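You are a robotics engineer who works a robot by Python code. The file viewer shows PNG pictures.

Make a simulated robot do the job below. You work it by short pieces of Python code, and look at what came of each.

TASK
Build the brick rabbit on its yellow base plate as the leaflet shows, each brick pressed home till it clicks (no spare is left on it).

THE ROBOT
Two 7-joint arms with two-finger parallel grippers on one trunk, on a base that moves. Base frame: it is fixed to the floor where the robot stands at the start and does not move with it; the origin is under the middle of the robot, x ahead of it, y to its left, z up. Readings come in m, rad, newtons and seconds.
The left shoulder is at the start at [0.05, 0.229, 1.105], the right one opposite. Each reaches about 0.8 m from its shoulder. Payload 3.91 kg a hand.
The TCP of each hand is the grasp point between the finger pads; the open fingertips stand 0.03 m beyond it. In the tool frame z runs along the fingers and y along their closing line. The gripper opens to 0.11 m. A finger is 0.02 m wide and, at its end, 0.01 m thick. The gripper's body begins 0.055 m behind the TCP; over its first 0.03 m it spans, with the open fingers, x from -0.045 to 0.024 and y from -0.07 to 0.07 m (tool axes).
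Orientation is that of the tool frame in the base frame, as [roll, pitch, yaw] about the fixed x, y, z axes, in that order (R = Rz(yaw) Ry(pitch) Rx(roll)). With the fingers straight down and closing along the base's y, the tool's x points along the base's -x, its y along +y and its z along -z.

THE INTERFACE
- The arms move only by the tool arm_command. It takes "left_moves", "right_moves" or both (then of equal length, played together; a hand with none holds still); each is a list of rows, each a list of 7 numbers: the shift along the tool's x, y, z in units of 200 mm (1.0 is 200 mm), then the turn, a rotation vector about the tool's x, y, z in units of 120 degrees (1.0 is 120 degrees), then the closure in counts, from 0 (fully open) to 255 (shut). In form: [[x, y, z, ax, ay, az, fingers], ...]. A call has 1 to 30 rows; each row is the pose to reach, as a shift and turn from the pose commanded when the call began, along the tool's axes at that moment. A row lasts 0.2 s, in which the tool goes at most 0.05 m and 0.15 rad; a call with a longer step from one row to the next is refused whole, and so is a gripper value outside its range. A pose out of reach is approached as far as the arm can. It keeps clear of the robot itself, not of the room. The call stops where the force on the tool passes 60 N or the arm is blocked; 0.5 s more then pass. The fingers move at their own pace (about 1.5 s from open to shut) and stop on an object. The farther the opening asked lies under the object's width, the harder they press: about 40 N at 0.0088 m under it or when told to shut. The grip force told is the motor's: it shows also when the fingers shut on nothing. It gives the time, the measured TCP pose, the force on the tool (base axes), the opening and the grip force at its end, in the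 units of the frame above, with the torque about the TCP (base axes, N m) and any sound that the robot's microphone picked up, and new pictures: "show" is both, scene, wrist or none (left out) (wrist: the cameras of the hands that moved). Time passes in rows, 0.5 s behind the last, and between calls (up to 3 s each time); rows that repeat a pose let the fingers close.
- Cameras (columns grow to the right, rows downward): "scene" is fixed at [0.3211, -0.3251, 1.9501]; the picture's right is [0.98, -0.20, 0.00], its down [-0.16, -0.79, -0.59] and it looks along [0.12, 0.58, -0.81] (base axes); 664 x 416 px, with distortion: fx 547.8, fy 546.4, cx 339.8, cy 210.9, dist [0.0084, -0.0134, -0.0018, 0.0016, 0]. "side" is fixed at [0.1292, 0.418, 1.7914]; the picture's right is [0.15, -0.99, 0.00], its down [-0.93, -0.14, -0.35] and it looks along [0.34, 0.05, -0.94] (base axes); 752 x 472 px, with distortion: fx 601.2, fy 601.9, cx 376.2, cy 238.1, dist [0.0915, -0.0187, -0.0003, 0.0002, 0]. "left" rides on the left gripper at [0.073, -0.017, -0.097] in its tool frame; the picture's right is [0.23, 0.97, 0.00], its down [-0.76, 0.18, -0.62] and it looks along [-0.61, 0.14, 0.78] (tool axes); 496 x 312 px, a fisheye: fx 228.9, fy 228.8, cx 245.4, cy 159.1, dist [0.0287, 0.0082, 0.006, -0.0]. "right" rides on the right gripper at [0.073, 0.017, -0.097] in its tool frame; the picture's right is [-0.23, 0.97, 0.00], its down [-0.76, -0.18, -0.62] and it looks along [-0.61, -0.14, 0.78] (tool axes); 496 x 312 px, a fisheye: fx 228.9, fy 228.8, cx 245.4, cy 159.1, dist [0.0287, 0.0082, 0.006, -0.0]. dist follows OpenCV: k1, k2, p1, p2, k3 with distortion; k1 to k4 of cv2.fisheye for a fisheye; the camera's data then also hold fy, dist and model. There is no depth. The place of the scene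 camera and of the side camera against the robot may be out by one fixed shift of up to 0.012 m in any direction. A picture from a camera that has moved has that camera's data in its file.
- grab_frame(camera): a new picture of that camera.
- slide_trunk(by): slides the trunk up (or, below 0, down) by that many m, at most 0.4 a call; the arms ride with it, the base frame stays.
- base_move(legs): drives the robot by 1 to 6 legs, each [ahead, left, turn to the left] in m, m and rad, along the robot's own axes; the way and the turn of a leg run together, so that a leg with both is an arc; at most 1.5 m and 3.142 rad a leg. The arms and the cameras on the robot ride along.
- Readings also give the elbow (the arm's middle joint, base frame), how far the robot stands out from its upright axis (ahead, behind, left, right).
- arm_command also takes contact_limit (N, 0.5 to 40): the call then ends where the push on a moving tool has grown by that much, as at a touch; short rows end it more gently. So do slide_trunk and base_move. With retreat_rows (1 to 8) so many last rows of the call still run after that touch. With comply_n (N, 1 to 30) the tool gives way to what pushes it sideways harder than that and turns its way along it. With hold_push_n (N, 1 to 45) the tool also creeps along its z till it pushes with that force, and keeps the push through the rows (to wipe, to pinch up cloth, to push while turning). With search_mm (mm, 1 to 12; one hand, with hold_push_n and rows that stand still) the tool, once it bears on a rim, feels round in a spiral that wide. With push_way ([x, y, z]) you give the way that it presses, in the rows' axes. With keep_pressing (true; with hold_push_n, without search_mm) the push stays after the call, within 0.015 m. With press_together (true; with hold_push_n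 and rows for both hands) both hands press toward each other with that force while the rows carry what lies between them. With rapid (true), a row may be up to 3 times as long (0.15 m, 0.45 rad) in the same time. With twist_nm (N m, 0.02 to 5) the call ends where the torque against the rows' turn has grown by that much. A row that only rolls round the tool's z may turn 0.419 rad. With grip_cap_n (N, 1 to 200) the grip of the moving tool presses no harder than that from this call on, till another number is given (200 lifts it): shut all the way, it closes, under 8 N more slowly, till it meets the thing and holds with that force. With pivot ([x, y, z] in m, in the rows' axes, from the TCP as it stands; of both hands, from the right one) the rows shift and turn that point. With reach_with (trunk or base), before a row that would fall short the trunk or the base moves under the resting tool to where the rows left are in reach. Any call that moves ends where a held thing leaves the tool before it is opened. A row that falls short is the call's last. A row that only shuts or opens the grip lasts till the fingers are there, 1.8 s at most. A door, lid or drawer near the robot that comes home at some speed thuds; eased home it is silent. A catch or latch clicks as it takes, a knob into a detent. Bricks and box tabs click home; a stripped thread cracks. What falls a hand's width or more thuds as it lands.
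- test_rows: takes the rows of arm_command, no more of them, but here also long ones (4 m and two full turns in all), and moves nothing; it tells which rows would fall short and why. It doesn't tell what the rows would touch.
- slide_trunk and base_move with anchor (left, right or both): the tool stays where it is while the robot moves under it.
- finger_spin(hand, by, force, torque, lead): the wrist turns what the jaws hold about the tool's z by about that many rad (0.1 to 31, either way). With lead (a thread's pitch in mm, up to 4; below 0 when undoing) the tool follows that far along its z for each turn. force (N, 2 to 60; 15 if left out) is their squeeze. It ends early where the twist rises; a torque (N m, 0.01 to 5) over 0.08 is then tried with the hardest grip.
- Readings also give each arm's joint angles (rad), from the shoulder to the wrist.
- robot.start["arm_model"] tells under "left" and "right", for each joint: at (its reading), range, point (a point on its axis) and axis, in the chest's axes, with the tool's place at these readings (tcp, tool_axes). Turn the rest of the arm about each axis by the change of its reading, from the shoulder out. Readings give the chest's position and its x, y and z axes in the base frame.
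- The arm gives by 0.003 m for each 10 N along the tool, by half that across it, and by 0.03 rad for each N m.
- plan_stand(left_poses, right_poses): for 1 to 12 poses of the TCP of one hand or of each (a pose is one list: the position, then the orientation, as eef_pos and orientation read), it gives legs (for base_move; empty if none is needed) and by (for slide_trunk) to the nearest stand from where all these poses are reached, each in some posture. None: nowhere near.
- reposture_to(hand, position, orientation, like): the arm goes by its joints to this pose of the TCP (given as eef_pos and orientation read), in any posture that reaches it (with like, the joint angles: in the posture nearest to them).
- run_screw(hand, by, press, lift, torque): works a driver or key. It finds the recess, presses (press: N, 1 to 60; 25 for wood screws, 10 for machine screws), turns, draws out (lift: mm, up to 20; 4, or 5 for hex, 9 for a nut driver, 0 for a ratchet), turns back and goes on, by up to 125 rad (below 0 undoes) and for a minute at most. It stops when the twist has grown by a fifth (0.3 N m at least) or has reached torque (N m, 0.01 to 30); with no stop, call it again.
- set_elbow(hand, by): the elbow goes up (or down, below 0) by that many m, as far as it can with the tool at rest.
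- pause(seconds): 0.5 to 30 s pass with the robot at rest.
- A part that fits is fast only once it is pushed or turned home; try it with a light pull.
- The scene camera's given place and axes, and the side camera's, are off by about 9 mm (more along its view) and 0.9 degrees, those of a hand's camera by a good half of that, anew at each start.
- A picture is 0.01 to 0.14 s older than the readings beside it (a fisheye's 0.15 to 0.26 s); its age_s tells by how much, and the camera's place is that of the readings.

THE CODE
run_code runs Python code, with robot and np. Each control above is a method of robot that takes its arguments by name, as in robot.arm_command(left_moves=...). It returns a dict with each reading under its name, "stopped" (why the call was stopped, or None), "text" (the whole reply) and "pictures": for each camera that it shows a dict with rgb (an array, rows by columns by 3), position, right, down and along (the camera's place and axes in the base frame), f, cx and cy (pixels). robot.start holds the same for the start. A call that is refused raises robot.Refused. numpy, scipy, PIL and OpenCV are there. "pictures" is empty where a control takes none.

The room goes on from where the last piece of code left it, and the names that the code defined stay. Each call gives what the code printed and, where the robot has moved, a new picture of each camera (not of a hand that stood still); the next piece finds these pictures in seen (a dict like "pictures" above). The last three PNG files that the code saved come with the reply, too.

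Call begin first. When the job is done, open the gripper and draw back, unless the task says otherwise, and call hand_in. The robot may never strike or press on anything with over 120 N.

Request:
begin()

```text
The code runs in /workdir/runs/start0.
time_s: 0.0
left_eef_pos: [0.3138, 0.4383, 1.0501]
left_orientation: [3.142, 0.001, 3.141]
left_ft_force: [-1.0, 0.2, 0.3]
left_torque: [-0.01, -0.01, 0.03]
left_grip_width: 0.1099
left_grasp_force: 0.2
left_joint angles: [0.463, 1.848, -0.182, 2.002, 1.923, -1.726, 0.37]
left_elbow: [0.0317, 0.529, 1.1885]
right_eef_pos: [0.352, 0.0034, 1.0624]
right_orientation: [-3.14, -0.001, 3.141]
right_ft_force: [-0.7, 0.3, 0.1]
right_torque: [0.0, 0.0, 0.01]
right_grip_width: 0.11
right_grasp_force: 0.1
right_joint angles: [1.827, 0.262, -1.36, 1.808, -1.258, 1.773, -1.536]
right_elbow: [0.3396, -0.288, 1.1875]
trunk travel left (down, up): [-0.325, 0.178]
robot x, y, heading: [0.0034, -0.0002, 0.003]
stands out: [0.411, 0.295, 0.595, 0.346]
chest position: [0.0001, 0.0001, 1.1062]
chest axes: [[1.0, 0.0, 0.0], [0.0, 1.0, 0.0], [0.0, 0.0, 1.0]]
at 0 s; pictures: scene, right, left, side
```

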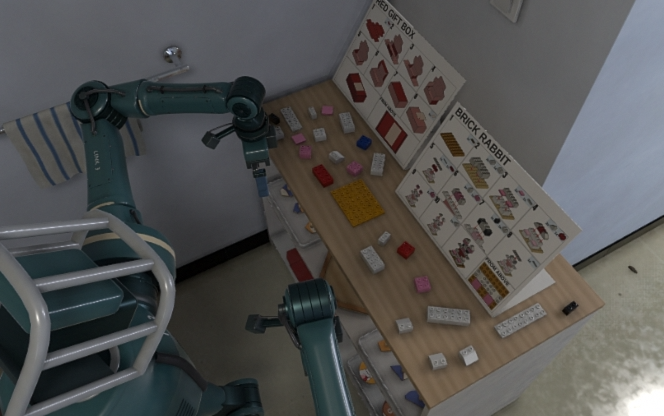

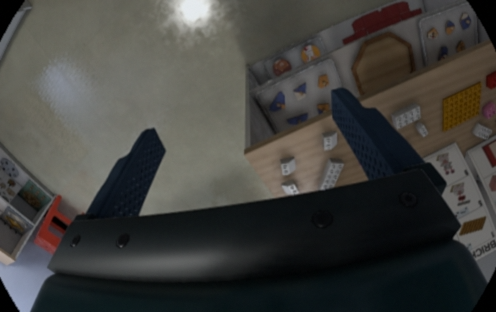

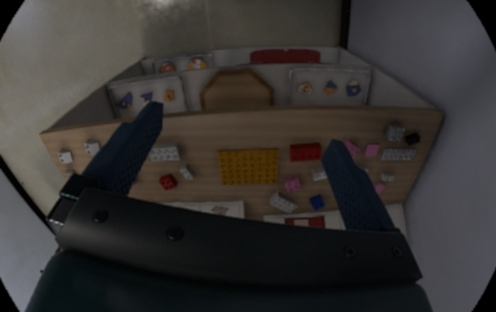

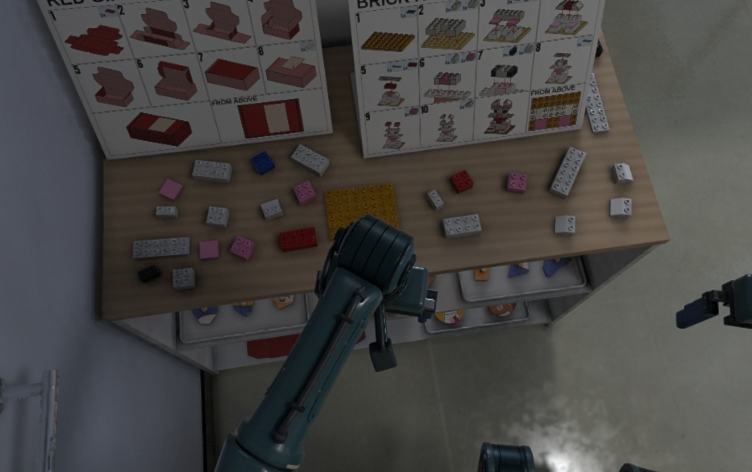

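```python
import numpy as np, cv2
from PIL import Image
print(robot.start.keys())
P=robot.start['pictures']
for k,v in P.items():
    print(k,{a:(b if a!='rgb' else b.shape) for a,b in v.items()})
print(robot.start['arm_model'])
def save(img,name,scale=1,box=None,gain=1.0):
    im=img
    if box is not None:
        x0,y0,x1,y1=box; im=im[y0:y1,x0:x1]
    im=np.clip(im.astype(float)*gain,0,255).astype(np.uint8)
    im=cv2.resize(im,None,fx=scale,fy=scale,interpolation=cv2.INTER_CUBIC)
    Image.fromarray(im).save(name)
save(P['side']['rgb'],'a.png',4,(340,0,640,170),1.6)
save(P['scene']['rgb'],'b.png',4,(380,90,600,330),1.3)
save(P['side']['rgb'],'c.png',2.4,(80,60,690,340),1.6)
```

```text
dict_keys(['stopped', 'text', 'time_s', 'left_eef_pos', 'left_orientation', 'left_ft_force', 'left_torque', 'left_grip_width', 'left_grasp_force', 'left_joint angles', 'left_elbow', 'right_eef_pos', 'right_orientation', 'right_ft_force', 'right_torque', 'right_grip_width', 'right_grasp_force', 'right_joint angles', 'right_elbow', 'trunk travel left (down, up)', 'robot x, y, heading', 'stands out', 'chest position', 'chest axes', 'pictures', 'arm_model'])
scene {'position': array([ 0.3211, -0.3251,  1.9501]), 'right': array([ 0.9798, -0.2   ,  0.    ]), 'down': array([-0.1618, -0.7927, -0.5878]), 'along': array([ 0.1176,  0.5759, -0.809 ]), 'f': 547.8, 'cx': 339.8, 'cy': 210.9, 'fy': 546.4, 'dist': array([ 0.0084, -0.0134, -0.0018,  0.0016,  0.    ]), 'model': 'radial', 'age_s': 0.08, 'rgb': (416, 664, 3)}
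right {'position': array([0.2784, 0.0194, 1.16  ]), 'right': array([2.284e-01, 9.736e-01, 9.000e-04]), 'down': array([ 0.7604, -0.1789,  0.6243]), 'along': array([ 0.608 , -0.1419, -0.7812]), 'f': 228.9, 'cx': 245.4, 'cy': 159.1, 'fy': 228.8, 'dist': array([ 0.0287,  0.0082,  0.006 , -0.    ]), 'model': 'fisheye', 'age_s': 0.254, 'rgb': (312, 496, 3)}
left {'position': array([0.2406, 0.4222, 1.1477]), 'right': array([-0.2254,  0.9742,  0.001 ]), 'down': array([0.762 , 0.1757, 0.6233]), 'along': array([ 0.6071,  0.1412, -0.782 ]), 'f': 228.9, 'cx': 245.4, 'cy': 159.1, 'fy': 228.8, 'dist': array([ 0.0287,  0.0082,  0.006 , -0.    ]), 'model': 'fisheye', 'age_s': 0.192, 'rgb': (312, 496, 3)}
side {'position': array([0.1292, 0.418 , 1.7914]), 'right': array([ 0.1488, -0.9889,  0.    ]), 'down': array([-0.9275, -0.1395, -0.3469]), 'along': array([ 0.343 ,  0.0516, -0.9379]), 'f': 601.2, 'cx': 376.2, 'cy': 238.1, 'fy': 601.9, 'dist': array([ 0.0915, -0.0187, -0.0003,  0.0002,  0.    ]), 'model': 'radial', 'age_s': 0.078, 'rgb': (472, 752, 3)}
{'left': {'at': [0.46181, 1.84795, -0.18134, 2.00119, 1.92318, -1.72613, 0.36914], 'range': [[-1.15192, 2.96706], [-0.40143, 2.56563], [-2.56563, 2.56563], [0.03491, 2.51327], [-2.86234, 2.86234], [-2.00713, 2.00713], [-3.00197, 3.00197]], 'point': [[0.05, 0.1646, 0.0], [0.05, 0.229, 0.0], [0.0387, 0.3185, 0.0228], [0.0314, 0.5282, 0.0816], [0.1256, 0.5118, 0.1033], [0.3136, 0.4391, 0.1349], [0.3136, 0.4391, 0.0799]], 'axis': [[0.0, -1.0, 0.0], [0.8952, 0.0, 0.4456], [0.1219, -0.9618, -0.2449], [0.2601, 0.2691, -0.9273], [-0.9214, 0.3564, -0.1549], [-0.3608, -0.9326, 0.0003], [-0.0001, 0.0003, 1.0]], 'slides': [False, False, False, False, False, False, False], 'tcp': [0.3136, 0.4391, -0.0551], 'tool_axes': [[-1.0, 0.0, -0.0001], [0.0, 1.0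, -0.0003], [0.0001, -0.0003, -1.0]]}, 'right': {'at': [1.82736, 0.26162, -1.35979, 1.80834, -1.25856, 1.77308, -1.53554], 'range': [[-1.15192, 2.96706], [-0.40143, 2.56563], [-2.56563, 2.56563], [0.03491, 2.51327], [-2.86234, 2.86234], [-2.00713, 2.00713], [-3.00197, 3.00197]], 'point': [[0.05, -0.1646, 0.0], [0.05, -0.229, 0.0], [0.1369, -0.2531, 0.0228], [0.3435, -0.2903, 0.0813], [0.3593, -0.1969, 0.1067], [0.3524, 0.0028, 0.1478], [0.3524, 0.0028, 0.0928]], 'axis': [[0.0, -1.0, 0.0], [0.2538, 0.0, -0.9672], [0.9343, -0.2587, 0.2452], [-0.3006, -0.2023, 0.9321], [-0.0338, 0.9789, 0.2016], [-0.9994, -0.0344, -0.0003], [0.0002, 0.0007, -1.0]], 'slides': [False, False, False, False, False, False, False], 'tcp': [0.3525, 0.0029, -0.0422], 'tool_axes': [[-1.0, 0.0008, -0.0002], [0.0008, 1.0, 0.0007], [0.0002, 0.0007, -1.0]]}}
at 0 s; pictures: a.png, b.png, c.png
```

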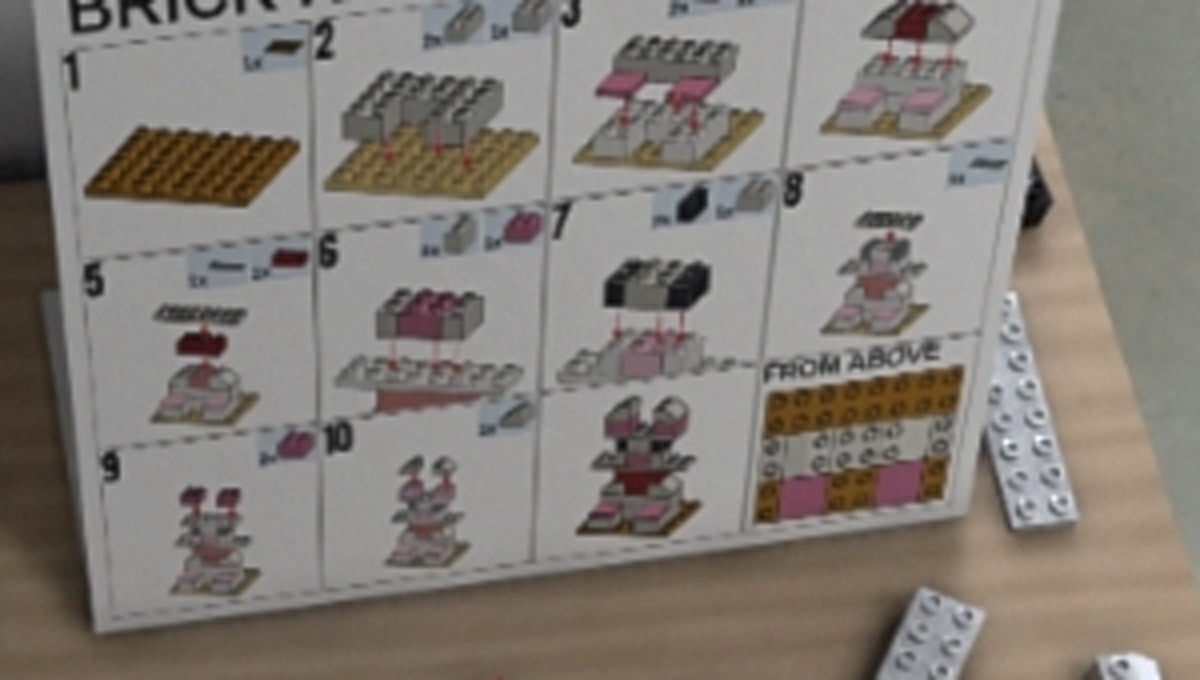

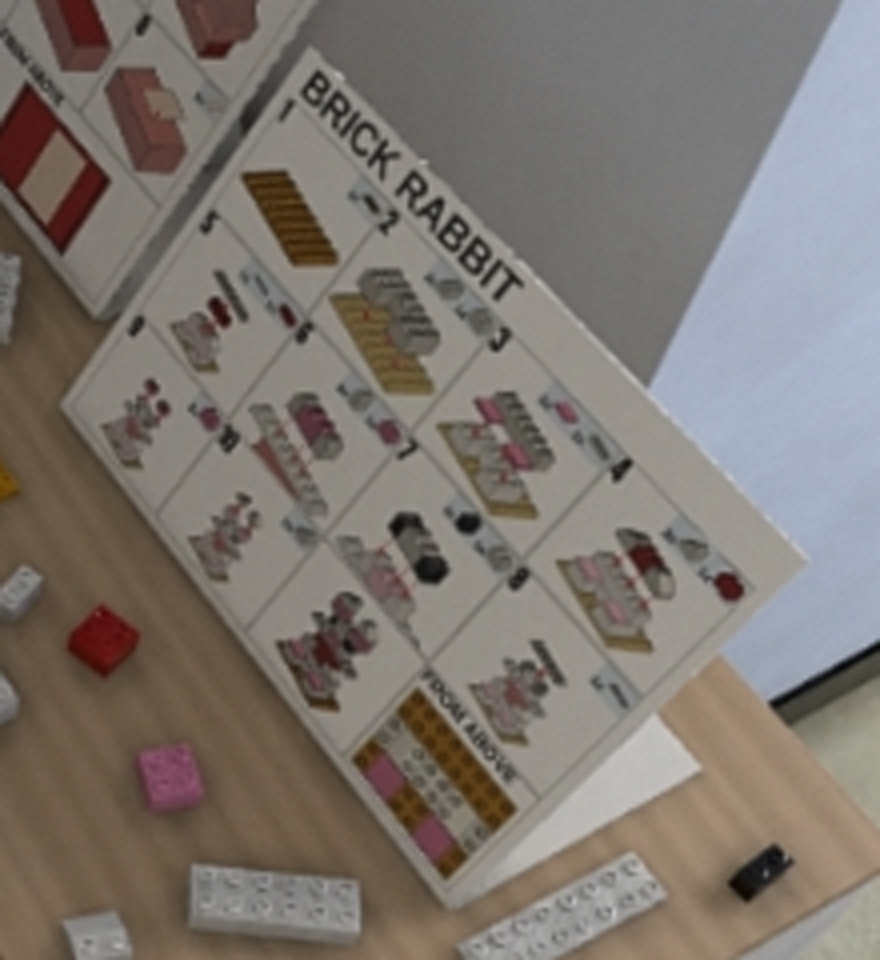

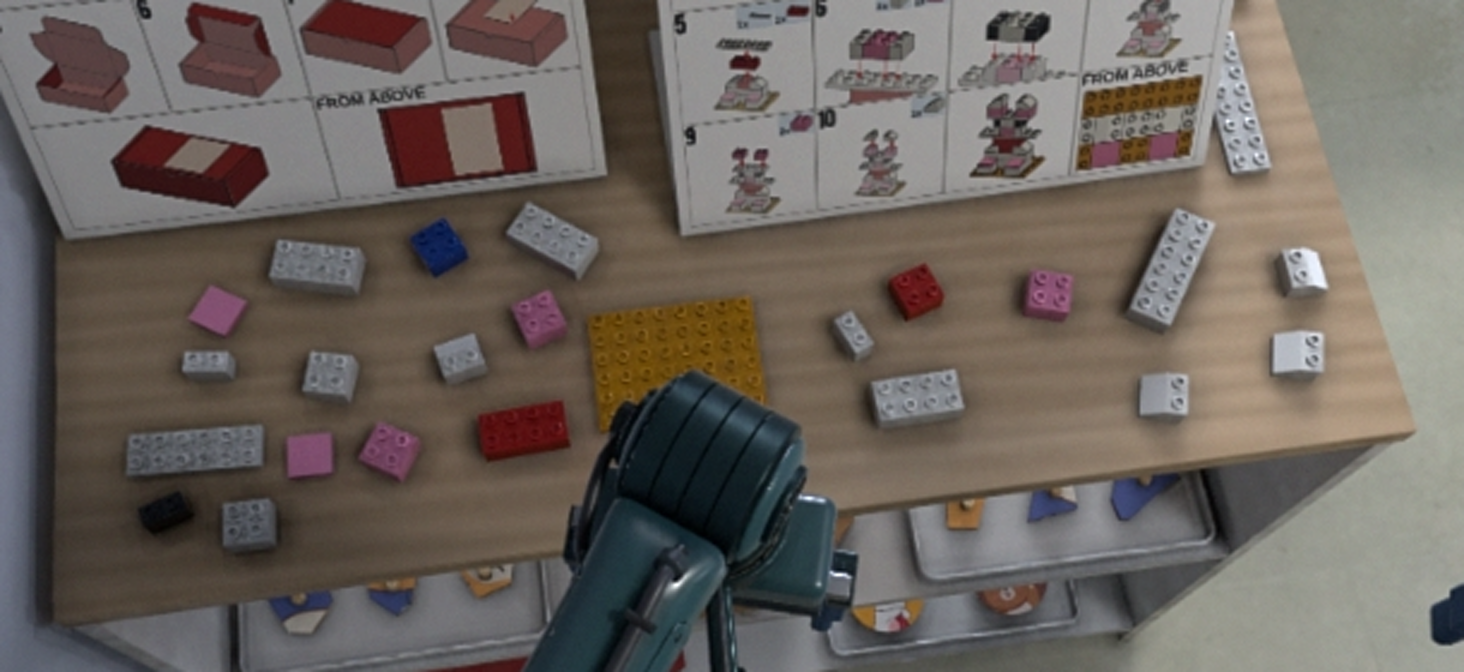

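```python
from scipy.spatial.transform import Rotation as Rot
def Kmat(c): return np.array([[c['f'],0,c['cx']],[0,c['fy'],c['cy']],[0,0,1.]])
def Rcam(c):
    R=np.stack([c['right'],c['down'],c['along']],1)
    u,s,vt=np.linalg.svd(R); return u@vt
def rays(c,uv):
    uv=np.array(uv,float).reshape(-1,1,2)
    if c['model']=='fisheye':
        x=(uv[:,0,0]-c['cx'])/c['f']; y=(uv[:,0,1]-c['cy'])/c['fy']
        td=np.hypot(x,y); th=td.copy(); k=c['dist']
        for i in range(20):
            th=td/(1+k[0]*th**2+k[1]*th**4+k[2]*th**6+k[3]*th**8)
        s=np.sin(th)/np.maximum(td,1e-12)
        d=np.stack([x*s,y*s,np.cos(th)],1)
    else:
        n=cv2.undistortPoints(uv,Kmat(c),np.array(c['dist']))[:,0]
        d=np.c_[n,np.ones(len(n))]; d/=np.linalg.norm(d,axis=1)[:,None]
    return d@Rcam(c).T
def proj(c,X):
    X=np.array(X,float); sh=X.shape[:-1]; X=X.reshape(-1,3)
    p=(X-c['position'])@Rcam(c)
    k=c['dist']
    if c['model']=='fisheye':
        r=np.hypot(p[:,0],p[:,1]); th=np.arctan2(r,p[:,2])
        td=th*(1+k[0]*th**2+k[1]*th**4+k[2]*th**6+k[3]*th**8)
        s=td/np.maximum(r,1e-12); x=p[:,0]*s; y=p[:,1]*s
    else:
        a=p[:,0]/p[:,2]; b=p[:,1]/p[:,2]; r2=a*a+b*b
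        rad=1+k[0]*r2+k[1]*r2**2+k[4]*r2**3
        x=a*rad+2*k[2]*a*b+k[3]*(r2+2*a*a); y=b*rad+k[2]*(r2+2*b*b)+2*k[3]*a*b
    return np.stack([x*c['f']+c['cx'],y*c['fy']+c['cy']],1).reshape(*sh,2)
def onz(c,uv,z):
    d=rays(c,uv); t=(z-c['position'][2])/d[:,2]
    return c['position']+d*t[:,None]
def tri(obs):
    A=np.zeros((3,3));b=np.zeros(3);L=[]
    for c,uv in obs:
        d=rays(c,uv)[0]; M=np.eye(3)-np.outer(d,d); A+=M;b+=M@c['position'];L.append((M,c['position']))
    X=np.linalg.solve(A,b)
    return X,[float(np.linalg.norm(M@(X-p))) for M,p in L]
np.set_printoptions(precision=4,suppress=True,linewidth=160)
S,D,L=P['scene'],P['side'],P['left']
print('plate far-left',tri([(S,(358,179)),(D,(325,192)),(L,(277,183))]))
print('plate far-right',tri([(S,(384,212)),(D,(393,183)),(L,(220,184))]))
print('table near right',tri([(S,(430,405)),(D,(669,240)),(L,(41,133))]))
print('table near left',tri([(D,(102,320)),(L,(444,112))]))
print('leaf BL',tri([(S,(395.5,191)),(D,(364,157))]))
print('leaf BR',tri([(S,(492,317)),(D,(581,128))]))
print('red', tri([(S,(406,249)),(D,(461.5,180)),(L,(168,182))]))
print('black', tri([(S,(570,307)),(D,(599,48))]))
```

```text
plate far-left (array([0.5558, 0.5714, 0.8121]), [0.0061017851129359845, 0.00552062653175814, 0.01045826459484827])
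plate far-right (array([0.5954, 0.4554, 0.8051]), [0.007191820431288219, 0.004434614126796199, 0.011246546210495431])
table near right (array([ 0.5725, -0.0293,  0.7743]), [0.0068335242749560125, 0.007932844791912782, 0.0071392609279012234])
table near left (array([0.2941, 0.9181, 0.7574]), [0.004635058462245861, 0.004635058462245857])
leaf BL (array([0.6416, 0.5179, 0.8124]), [0.0017408772297492594, 0.0017408772297491716])
leaf BR (array([0.7642, 0.1295, 0.8028]), [0.0017534813751976432, 0.0017534813751974032])
red (array([0.6202, 0.3373, 0.8033]), [0.00708890474437019, 0.0038489539730759523, 0.009384214566354725])
black (array([0.9352, 0.1093, 0.8198]), [0.004638125329398196, 0.004638125329398503])
at 0 s; pictures: none, as the robot has not moved
```

```python
print('leaf TL',tri([(S,(457.5,101.5)),(S,(457.5,101.6)),(D,(347,0))]))
def ortho(c,org,ex,ey,w,h,res,gain=1.0,interp=cv2.INTER_CUBIC):
    # pixel (i,j) -> org+ex*j*res+ey*i*res
    jj,ii=np.meshgrid(np.arange(int(w/res)),np.arange(int(h/res)))
    X=np.array(org)+jj[...,None]*res*np.array(ex)+ii[...,None]*res*np.array(ey)
    uv=proj(c,X).astype(np.float32)
    im=cv2.remap(c['rgb'],uv[...,0],uv[...,1],interp)
    return np.clip(im.astype(float)*gain,0,255).astype(np.uint8)
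for nm,c,g in (('a.png',D,1.6),('b.png',S,1.3)):
    im=ortho(c,[1.1,1.1,0.80],[0,-1,0],[-1,0,0],1.3,1.0,0.001,g).copy()
    for k in range(0,1300,100):
        cv2.line(im,(k,0),(k,1000),(0,255,0),1); cv2.putText(im,'%.1f'%(1.1-k/1000),(k+2,12),0,0.45,(255,255,0),1)
    for k in range(0,1000,100):
        cv2.line(im,(0,k),(1300,k),(0,255,0),1); cv2.putText(im,'%.1f'%(1.1-k/1000),(2,k-2),0,0.45,(255,255,0),1)
    Image.fromarray(im).save(nm)
# leaflet slope: top corners lie at equal height, bottom width equal
for z in (1.0,1.03,1.06,1.09,1.12):
    a=onz(S,[(457.5,101.5),(582,230)],z); print(z,a.round(3).tolist(),np.linalg.norm(a[0]-a[1]))
print(robot.start['text'])
```

```text
leaf TL (array([0.7806, 0.5627, 1.0568]), [0.005145089403468984, 0.004972924773295889, 0.010116859755182077])
1.0 [[0.815, 0.625, 1.0], [0.944, 0.201, 1.0]] 0.44211185040361806
1.03 [[0.8, 0.595, 1.03], [0.924, 0.185, 1.03]] 0.4281518930179654
1.06 [[0.784, 0.565, 1.06], [0.904, 0.168, 1.06]] 0.4141919356323126
1.09 [[0.769, 0.535, 1.09], [0.885, 0.152, 1.09]] 0.4002319782466601
1.12 [[0.753, 0.505, 1.12], [0.865, 0.135, 1.12]] 0.38627202086100737
time_s: 0.0
left_eef_pos: [0.3138, 0.4383, 1.0501]
left_orientation: [3.142, 0.001, 3.141]
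left_ft_force: [-1.0, 0.2, 0.3]
left_torque: [-0.01, -0.01, 0.03]
left_grip_width: 0.1099
left_grasp_force: 0.2
left_joint angles: [0.463, 1.848, -0.182, 2.002, 1.923, -1.726, 0.37]
left_elbow: [0.0317, 0.529, 1.1885]
right_eef_pos: [0.352, 0.0034, 1.0624]
right_orientation: [-3.14, -0.001, 3.141]
right_ft_force: [-0.7, 0.3, 0.1]
right_torque: [0.0, 0.0, 0.01]
right_grip_width: 0.11
right_grasp_force: 0.1
right_joint angles: [1.827, 0.262, -1.36, 1.808, -1.258, 1.773, -1.536]
right_elbow: [0.3396, -0.288, 1.1875]
trunk travel left (down, up): [-0.325, 0.178]
robot x, y, heading: [0.0034, -0.0002, 0.003]
stands out: [0.411, 0.295, 0.595, 0.346]
chest position: [0.0001, 0.0001, 1.1062]
chest axes: [[1.0, 0.0, 0.0], [0.0, 1.0, 0.0], [0.0, 0.0, 1.0]]
at 0 s; pictures: a.png, b.png
```

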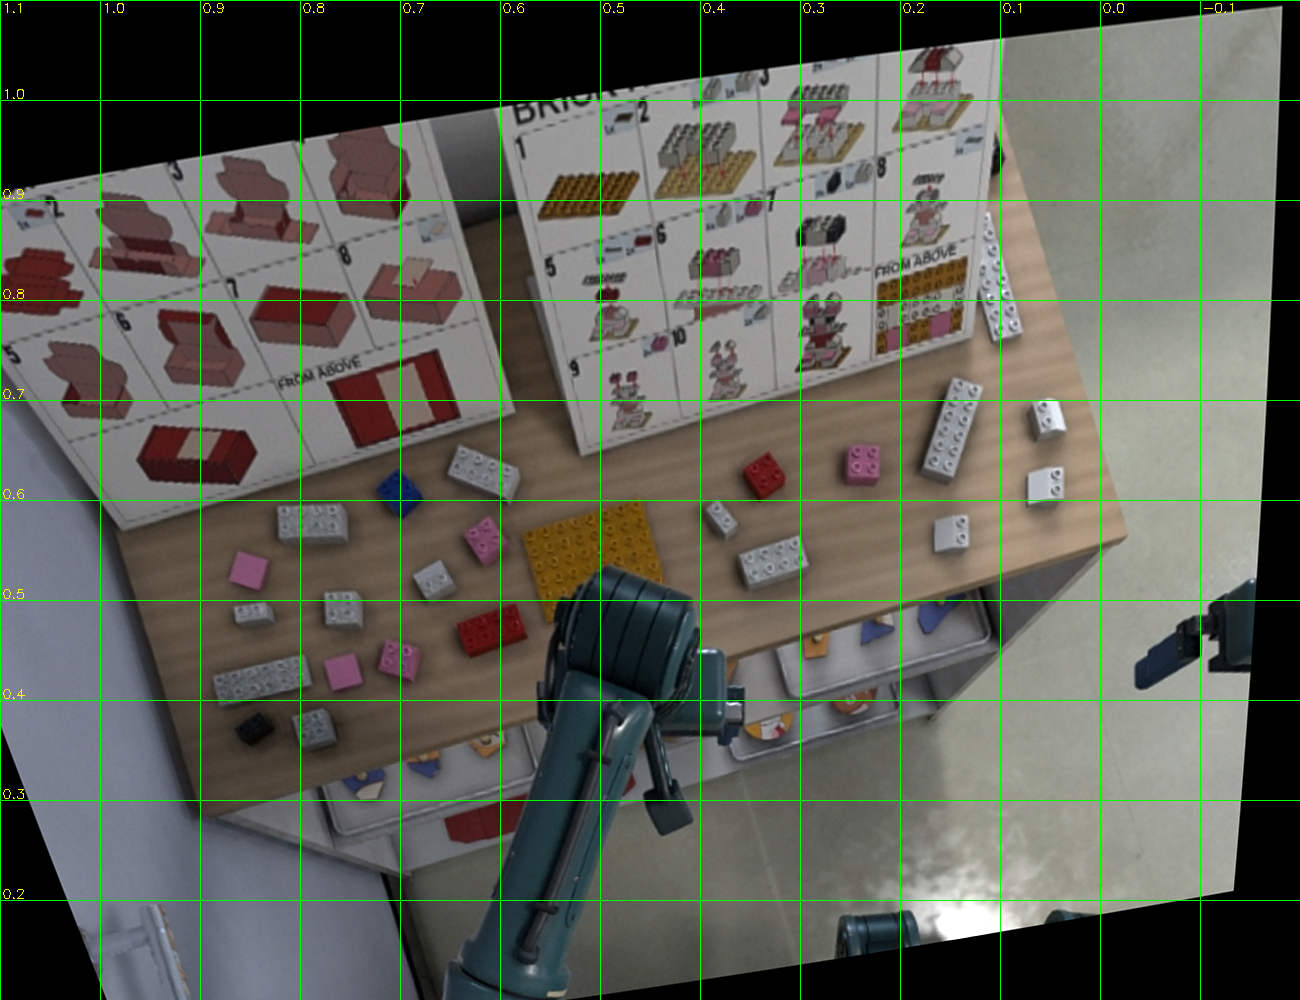

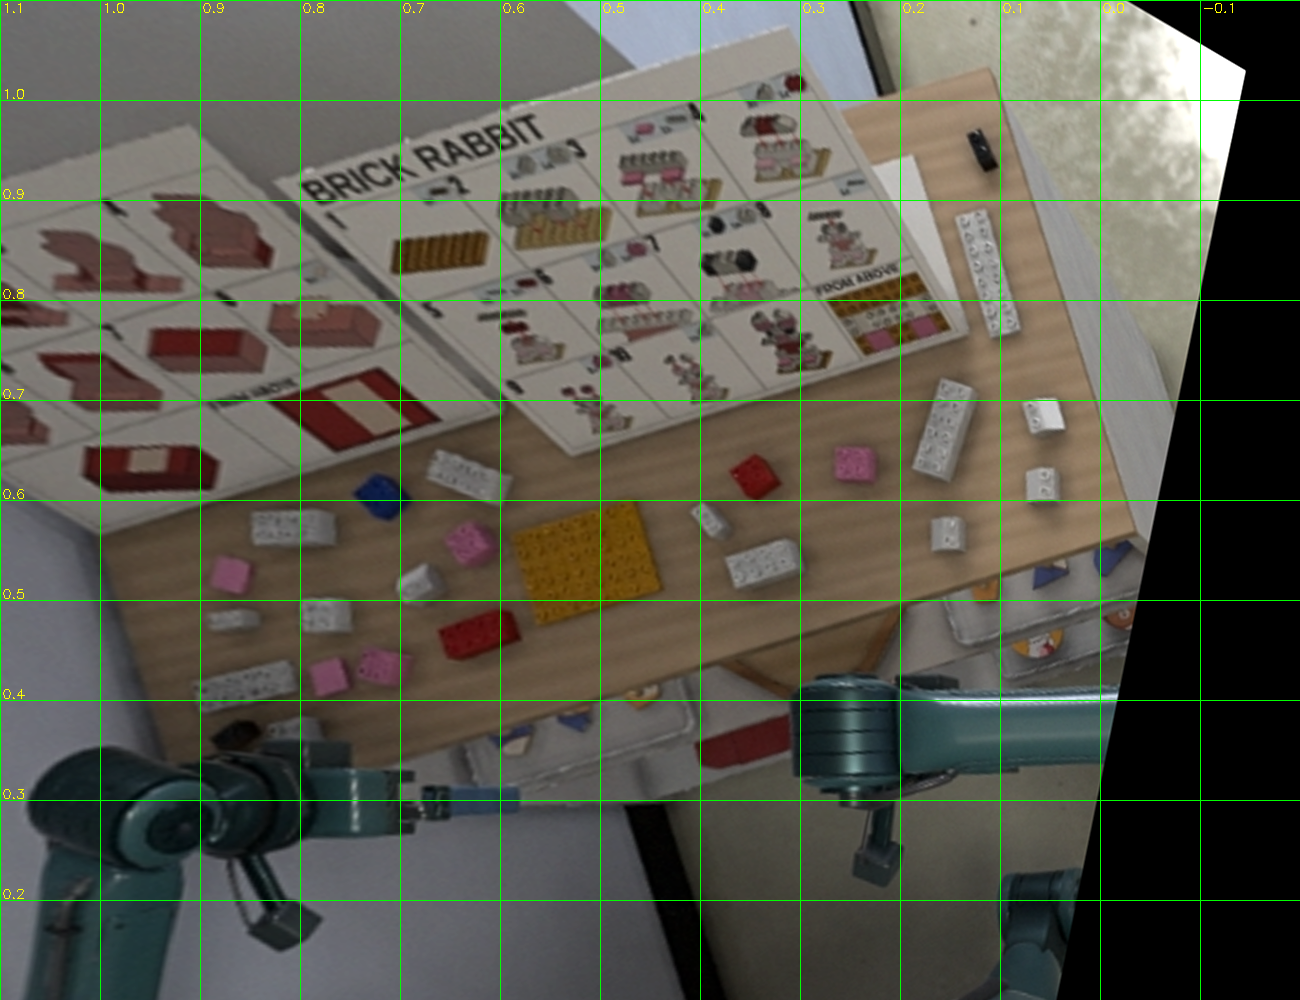

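```python
TH=np.radians(16.4)
U=np.array([np.cos(TH),np.sin(TH),0]);V=np.array([-np.sin(TH),np.cos(TH),0]);Z=np.array([0,0,1.])
TM=np.stack([U,V,Z],1)
def W(u,v,z): return TM@np.array([u,v,z],float)
def Tb(p): return np.array(p)@TM
X,e=tri([(S,(188,67)),(D,(52,371))]);print('rail end',X,Tb(X),e)
for nm,p in dict(nl=[0.2941,0.9181,0.8],nr=[0.57,-0.03,.8],BL=[0.6416,0.5179,0.8],BR=[0.7642,0.1295,0.8],TL=[0.784,0.565,1.06],TR=[0.904,0.168,1.06],plate=[0.54,0.51,0.8],black=[0.95,0.12,0.8]).items(): print(nm,Tb(p))
ST=dict(robot.start)
GR={'left':0,'right':0}
def upd(r):
    for k,v in r.items():
        if k!='pictures': ST[k]=v
    return r
def pose(h): return np.array(ST[h+'_eef_pos'],float),Rot.from_euler('xyz',ST[h+'_orientation']).as_matrix()
def Rdown(yaw_deg,pitch_deg=0,roll_deg=0):
    # yaw relative to the table's U; yaw 0: camera on the robot's side, fingers close along V. pitch>0 tips the fingers away from the camera side
    return (Rot.from_euler('z',TH+np.radians(yaw_deg))*Rot.from_euler('y',-np.radians(pitch_deg))*Rot.from_euler('x',np.radians(roll_deg))).as_matrix()@np.diag([-1.,1,-1])
def mkrows(h,wps,step=0.035,astep=0.12,hold=0,grip=None):
    p0,R0=pose(h); pa,Ra=p0,R0; rows=[]
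    g=GR[h] if grip is None else grip
    for p,R in wps:
        p=np.array(p,float)
        if R is None: R=Ra
        rv=Rot.from_matrix(Ra.T@R).as_rotvec()
        n=max(1,int(np.ceil(max(np.linalg.norm(p-pa)/step,np.linalg.norm(rv)/astep))))
        for i in range(1,n+1):
            pi=pa+(p-pa)*i/n; Ri=Ra@Rot.from_rotvec(rv*i/n).as_matrix()
            rows.append(list(R0.T@(pi-p0)/0.2)+list(Rot.from_matrix(R0.T@Ri).as_rotvec()/np.radians(120))+[g])
        pa,Ra=p,R
    rows+= [rows[-1]]*hold
    return [[float(x) for x in r] for r in rows]
def brief(h):
    p,R=pose(h)
    return '%s uvz %s F(uvz) %s w %.4f gf %.1f elbow %s'%(h,Tb(p),Tb(ST[h+'_ft_force']).round(1),ST[h+'_grip_width'],ST[h+'_grasp_force'],Tb(ST[h+'_elbow']).round(2))
def move(h,p,R=None,step=0.035,astep=0.12,hold=1,grip=None,quiet=False,**kw):
    if grip is not None: GR[h]=grip
    for it in range(5):
        rows=mkrows(h,[(p,R)],step,astep,hold)
        more=len(rows)>30
        if more: rows=rows[:28]
        r=upd(robot.arm_command(**{h+'_moves':rows},**kw))
        if r['stopped'] or not more: break
    if not quiet or r['stopped']:
        pp,RR=pose(h)
        print(brief(h),'err %.1fmm'%(1000*np.linalg.norm(pp-p)),'%.2fdeg'%(0 if R is None else np.degrees(Rot.from_matrix(RR.T@R).magnitude())),'stopped:',r['stopped'])
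    return r
def test(h,wps):
    rows=mkrows(h,wps,step=0.15,astep=0.4)
    return robot.test_rows(**{h+'_moves':rows})['text']
def eul(R): return [float(a) for a in Rot.from_matrix(R).as_euler('xyz')]
print(brief('left'));print(brief('right'))
print(test('left',[(W(0.66,0.337,0.95),Rdown(0))]))
print(test('left',[(W(0.66,0.337,0.85),Rdown(90))]))
print(test('left',[(W(0.66,0.337,0.85),Rdown(-90))]))
```

```text
rail end [0.1737 0.8007 1.0734] [0.3927 0.7191 1.0734] [0.001994149223618257, 0.0019941492236180895]
nl [0.5414 0.7977 0.8   ]
nr [ 0.5383 -0.1897  0.8   ]
BL [0.7617 0.3157 0.8   ]
BR [ 0.7697 -0.0915  0.8   ]
TL [0.9116 0.3207 1.06  ]
TR [ 0.9147 -0.0941  1.06  ]
plate [0.662  0.3368 0.8   ]
black [ 0.9452 -0.1531  0.8   ]
left uvz [0.4248 0.3319 1.0501] F(uvz) [-0.9  0.5  0.3] w 0.1099 gf 0.2 elbow [0.18 0.5  1.19]
right uvz [ 0.3386 -0.0961  1.0624] F(uvz) [-0.6  0.5  0.1] w 0.1100 gf 0.1 elbow [ 0.24 -0.37  1.19]
every row is in reach
every row is in reach
every row is in reach
at 0 s; pictures: scene, side
```

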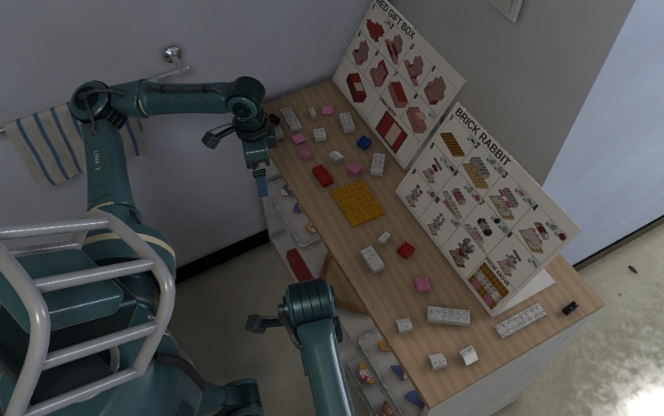

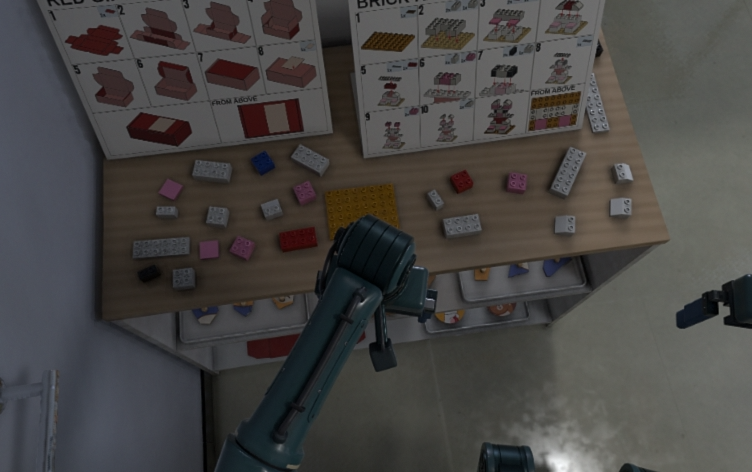

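```python
r=upd(robot.base_move(legs=[[0,0,float(TH-0.003)],[0.145,0.03,0]]))
print(r['text'])
print(brief('left'));print(brief('right'))
```

```text
time_s: 2.5
left_eef_pos: [0.3139, 0.5772, 1.0498]
left_orientation: [-3.141, -0.002, -2.862]
left_ft_force: [-0.7, -0.5, -0.1]
left_torque: [-0.03, -0.01, -0.01]
left_grip_width: 0.1099
left_grasp_force: 0.1
left_joint angles: [0.463, 1.848, -0.182, 2.002, 1.923, -1.726, 0.37]
left_elbow: [0.0193, 0.5855, 1.1864]
right_eef_pos: [0.4696, 0.1679, 1.0621]
right_orientation: [3.14, -0.002, -2.865]
right_ft_force: [-0.4, -0.5, 0.2]
right_torque: [0.01, 0.0, -0.06]
right_grip_width: 0.11
right_grasp_force: 0.1
right_joint angles: [1.827, 0.262, -1.36, 1.808, -1.258, 1.773, -1.536]
right_elbow: [0.5414, -0.1167, 1.1842]
trunk travel left (down, up): [-0.325, 0.178]
robot x, y, heading: [0.1336, 0.0685, 0.279]
stands out: [0.411, 0.295, 0.595, 0.345]
chest position: [0.131, 0.0689, 1.1048]
chest axes: [[0.9618, 0.2737, -0.0003], [-0.2737, 0.9618, -0.0001], [0.0003, 0.0002, 1.0]]
left uvz [0.4641 0.4651 1.0498] F(uvz) [-0.8 -0.3 -0.1] w 0.1099 gf 0.1 elbow [0.18 0.56 1.19]
right uvz [0.4979 0.0285 1.0621] F(uvz) [-0.5 -0.4  0.2] w 0.1100 gf 0.1 elbow [ 0.49 -0.26  1.18]
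at 3 s; pictures: scene, right, left, side
```

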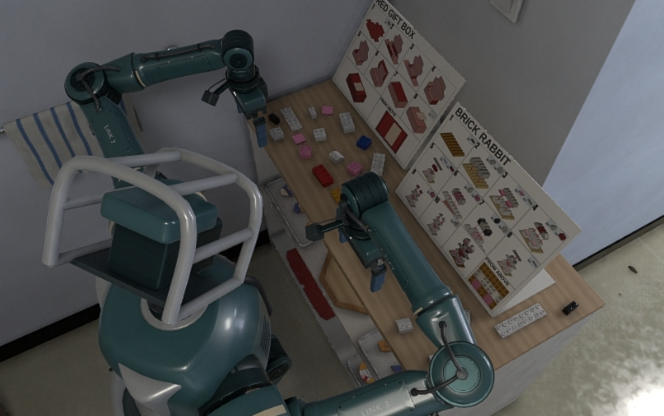

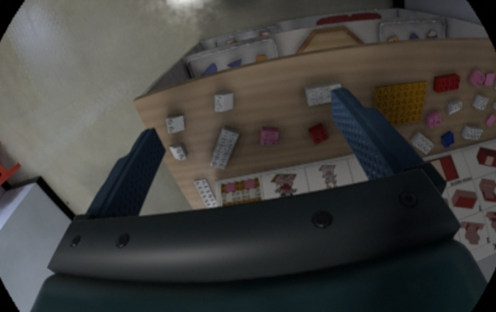

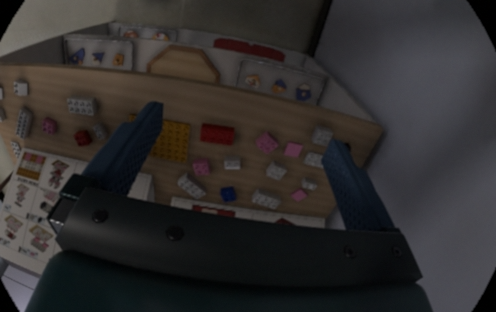

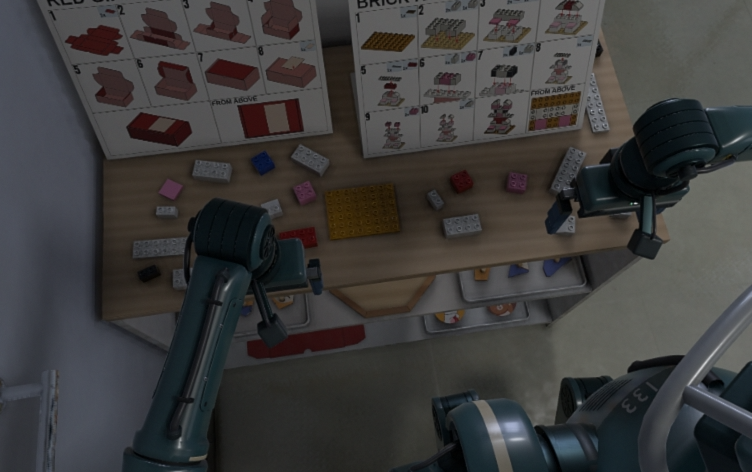

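```python
CAMT={'left':np.array([0.073,-0.017,-0.097]),'right':np.array([0.073,0.017,-0.097])}
LS=TM@np.array([0.492,0,0.870]); LN=TM@np.array([-0.870,0,0.492]); L0=W(0.766,0.318,0.80)
def leafpose(h,a,s,d,pitch=30):
    R=Rdown(0,pitch); cam=L0-V*a+LS*s+LN*d
    return cam-R@CAMT[h],R
p,R=leafpose('right',0.31,0.2,0.23)
print(Tb(p)); print(test('right',[(p,R)]))
move('right',p,R)
LP=[]
def grab(c):
    r=upd(robot.grab_frame(camera=c)); pic=r['pictures'][c]
    if c in ('left','right'): pic['tcp']=pose(c)
    return pic
c=grab('right');LP.append(c)
im=ortho(c,L0+LS*0.31+V*0.01,-V,-LS,0.44,0.32,0.0003,1.3); Image.fromarray(im).save('a.png')
```

```text
[ 0.776  -0.009   1.0397]
every row is in reach
right uvz [ 0.7777 -0.0099  1.0416] F(uvz) [-0.1 -0.3 -0.1] w 0.1100 gf 0.1 elbow [ 0.49 -0.24  1.17] err 2.7mm 0.19deg stopped: None
at 5 s; pictures: scene, right, side, a.png
```

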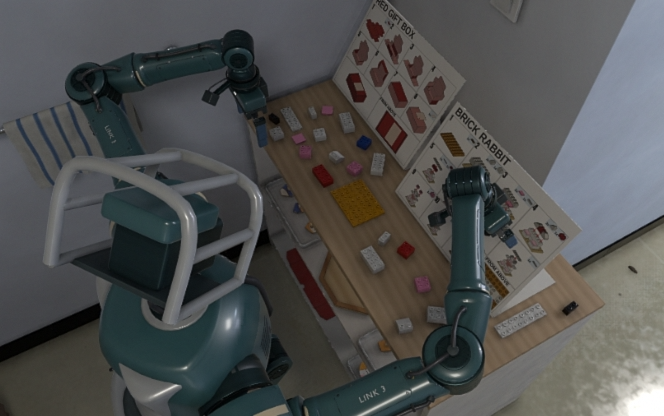

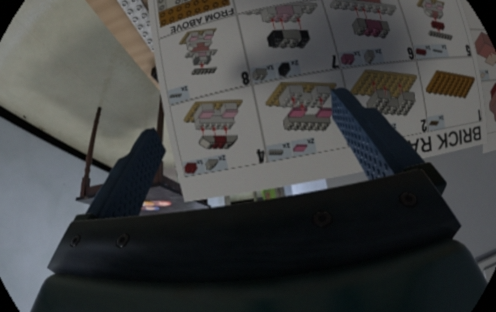

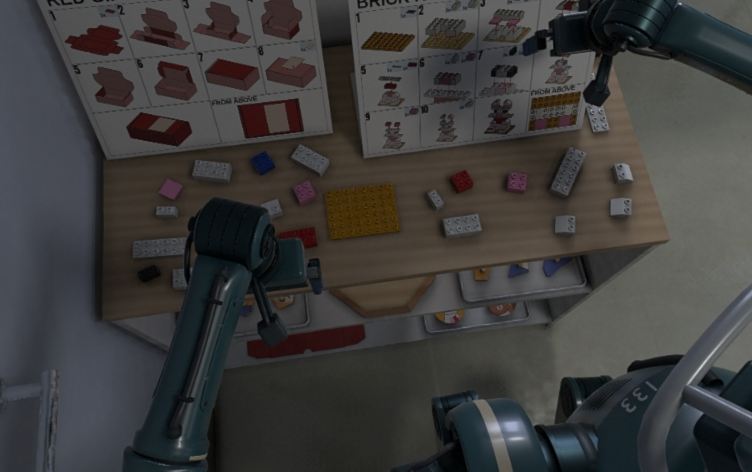

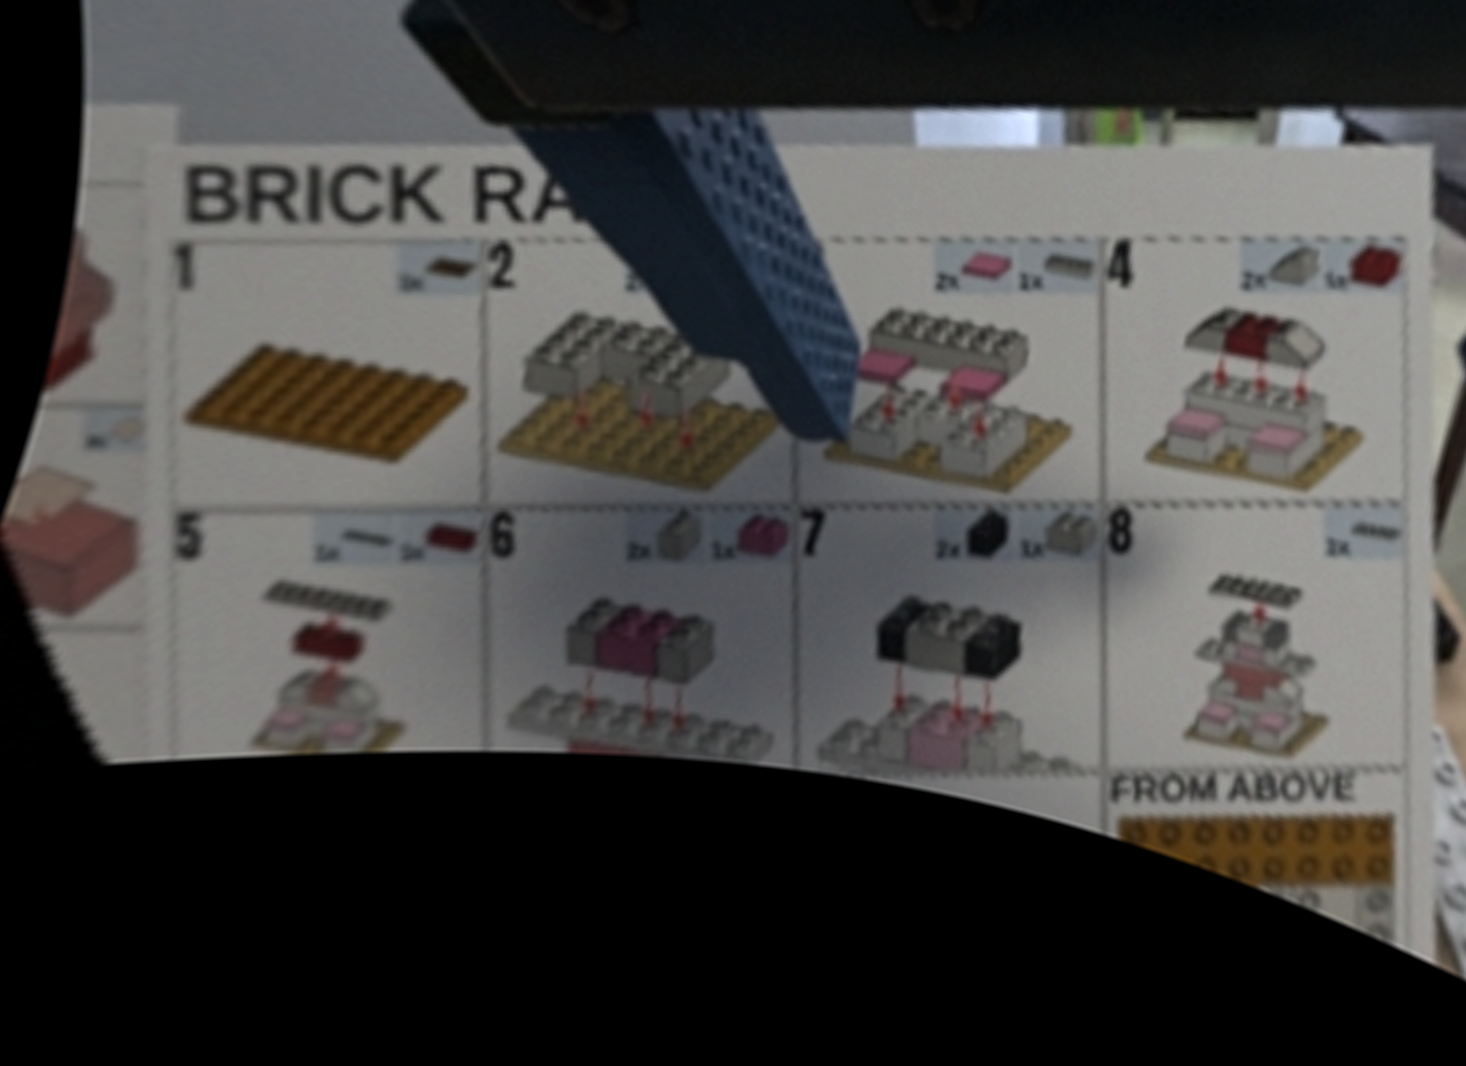

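```python
def leafshot(a,s,d,name,w=0.24,h=0.13,res=0.00018):
    p,R=leafpose('right',a,s,d)
    r=move('right',p,R,hold=2,contact_limit=None) if False else move('right',p,R,hold=2)
    c=grab('right');LP.append(c)
    im=ortho(c,L0-V*(a-w/2)+LS*(s+h/2)-LN*0.012,-V,-LS,w,h,res,1.5); Image.fromarray(im).save(name)
leafshot(0.34,0.06,0.175,'a.png')
leafshot(0.235,0.06,0.175,'b.png')
leafshot(0.12,0.06,0.175,'c.png')
```

```text
right uvz [ 0.7544 -0.0391  0.8913] F(uvz) [ 0.5  0.3 -0.3] w 0.1100 gf 0.1 elbow [ 0.49 -0.29  1.1 ] err 0.8mm 0.38deg stopped: None
right uvz [0.7569 0.0679 0.8913] F(uvz) [ 0.  -0.9 -0.5] w 0.1100 gf 0.1 elbow [ 0.5  -0.19  1.1 ] err 2.7mm 0.32deg stopped: None
right uvz [0.7542 0.173  0.8904] F(uvz) [-0.2  0.3 -0.3] w 0.1100 gf 0.0 elbow [ 0.47 -0.06  1.07] err 8.1mm 0.21deg stopped: None
at 9 s; pictures: scene, right, side, a.png, b.png, c.png
```

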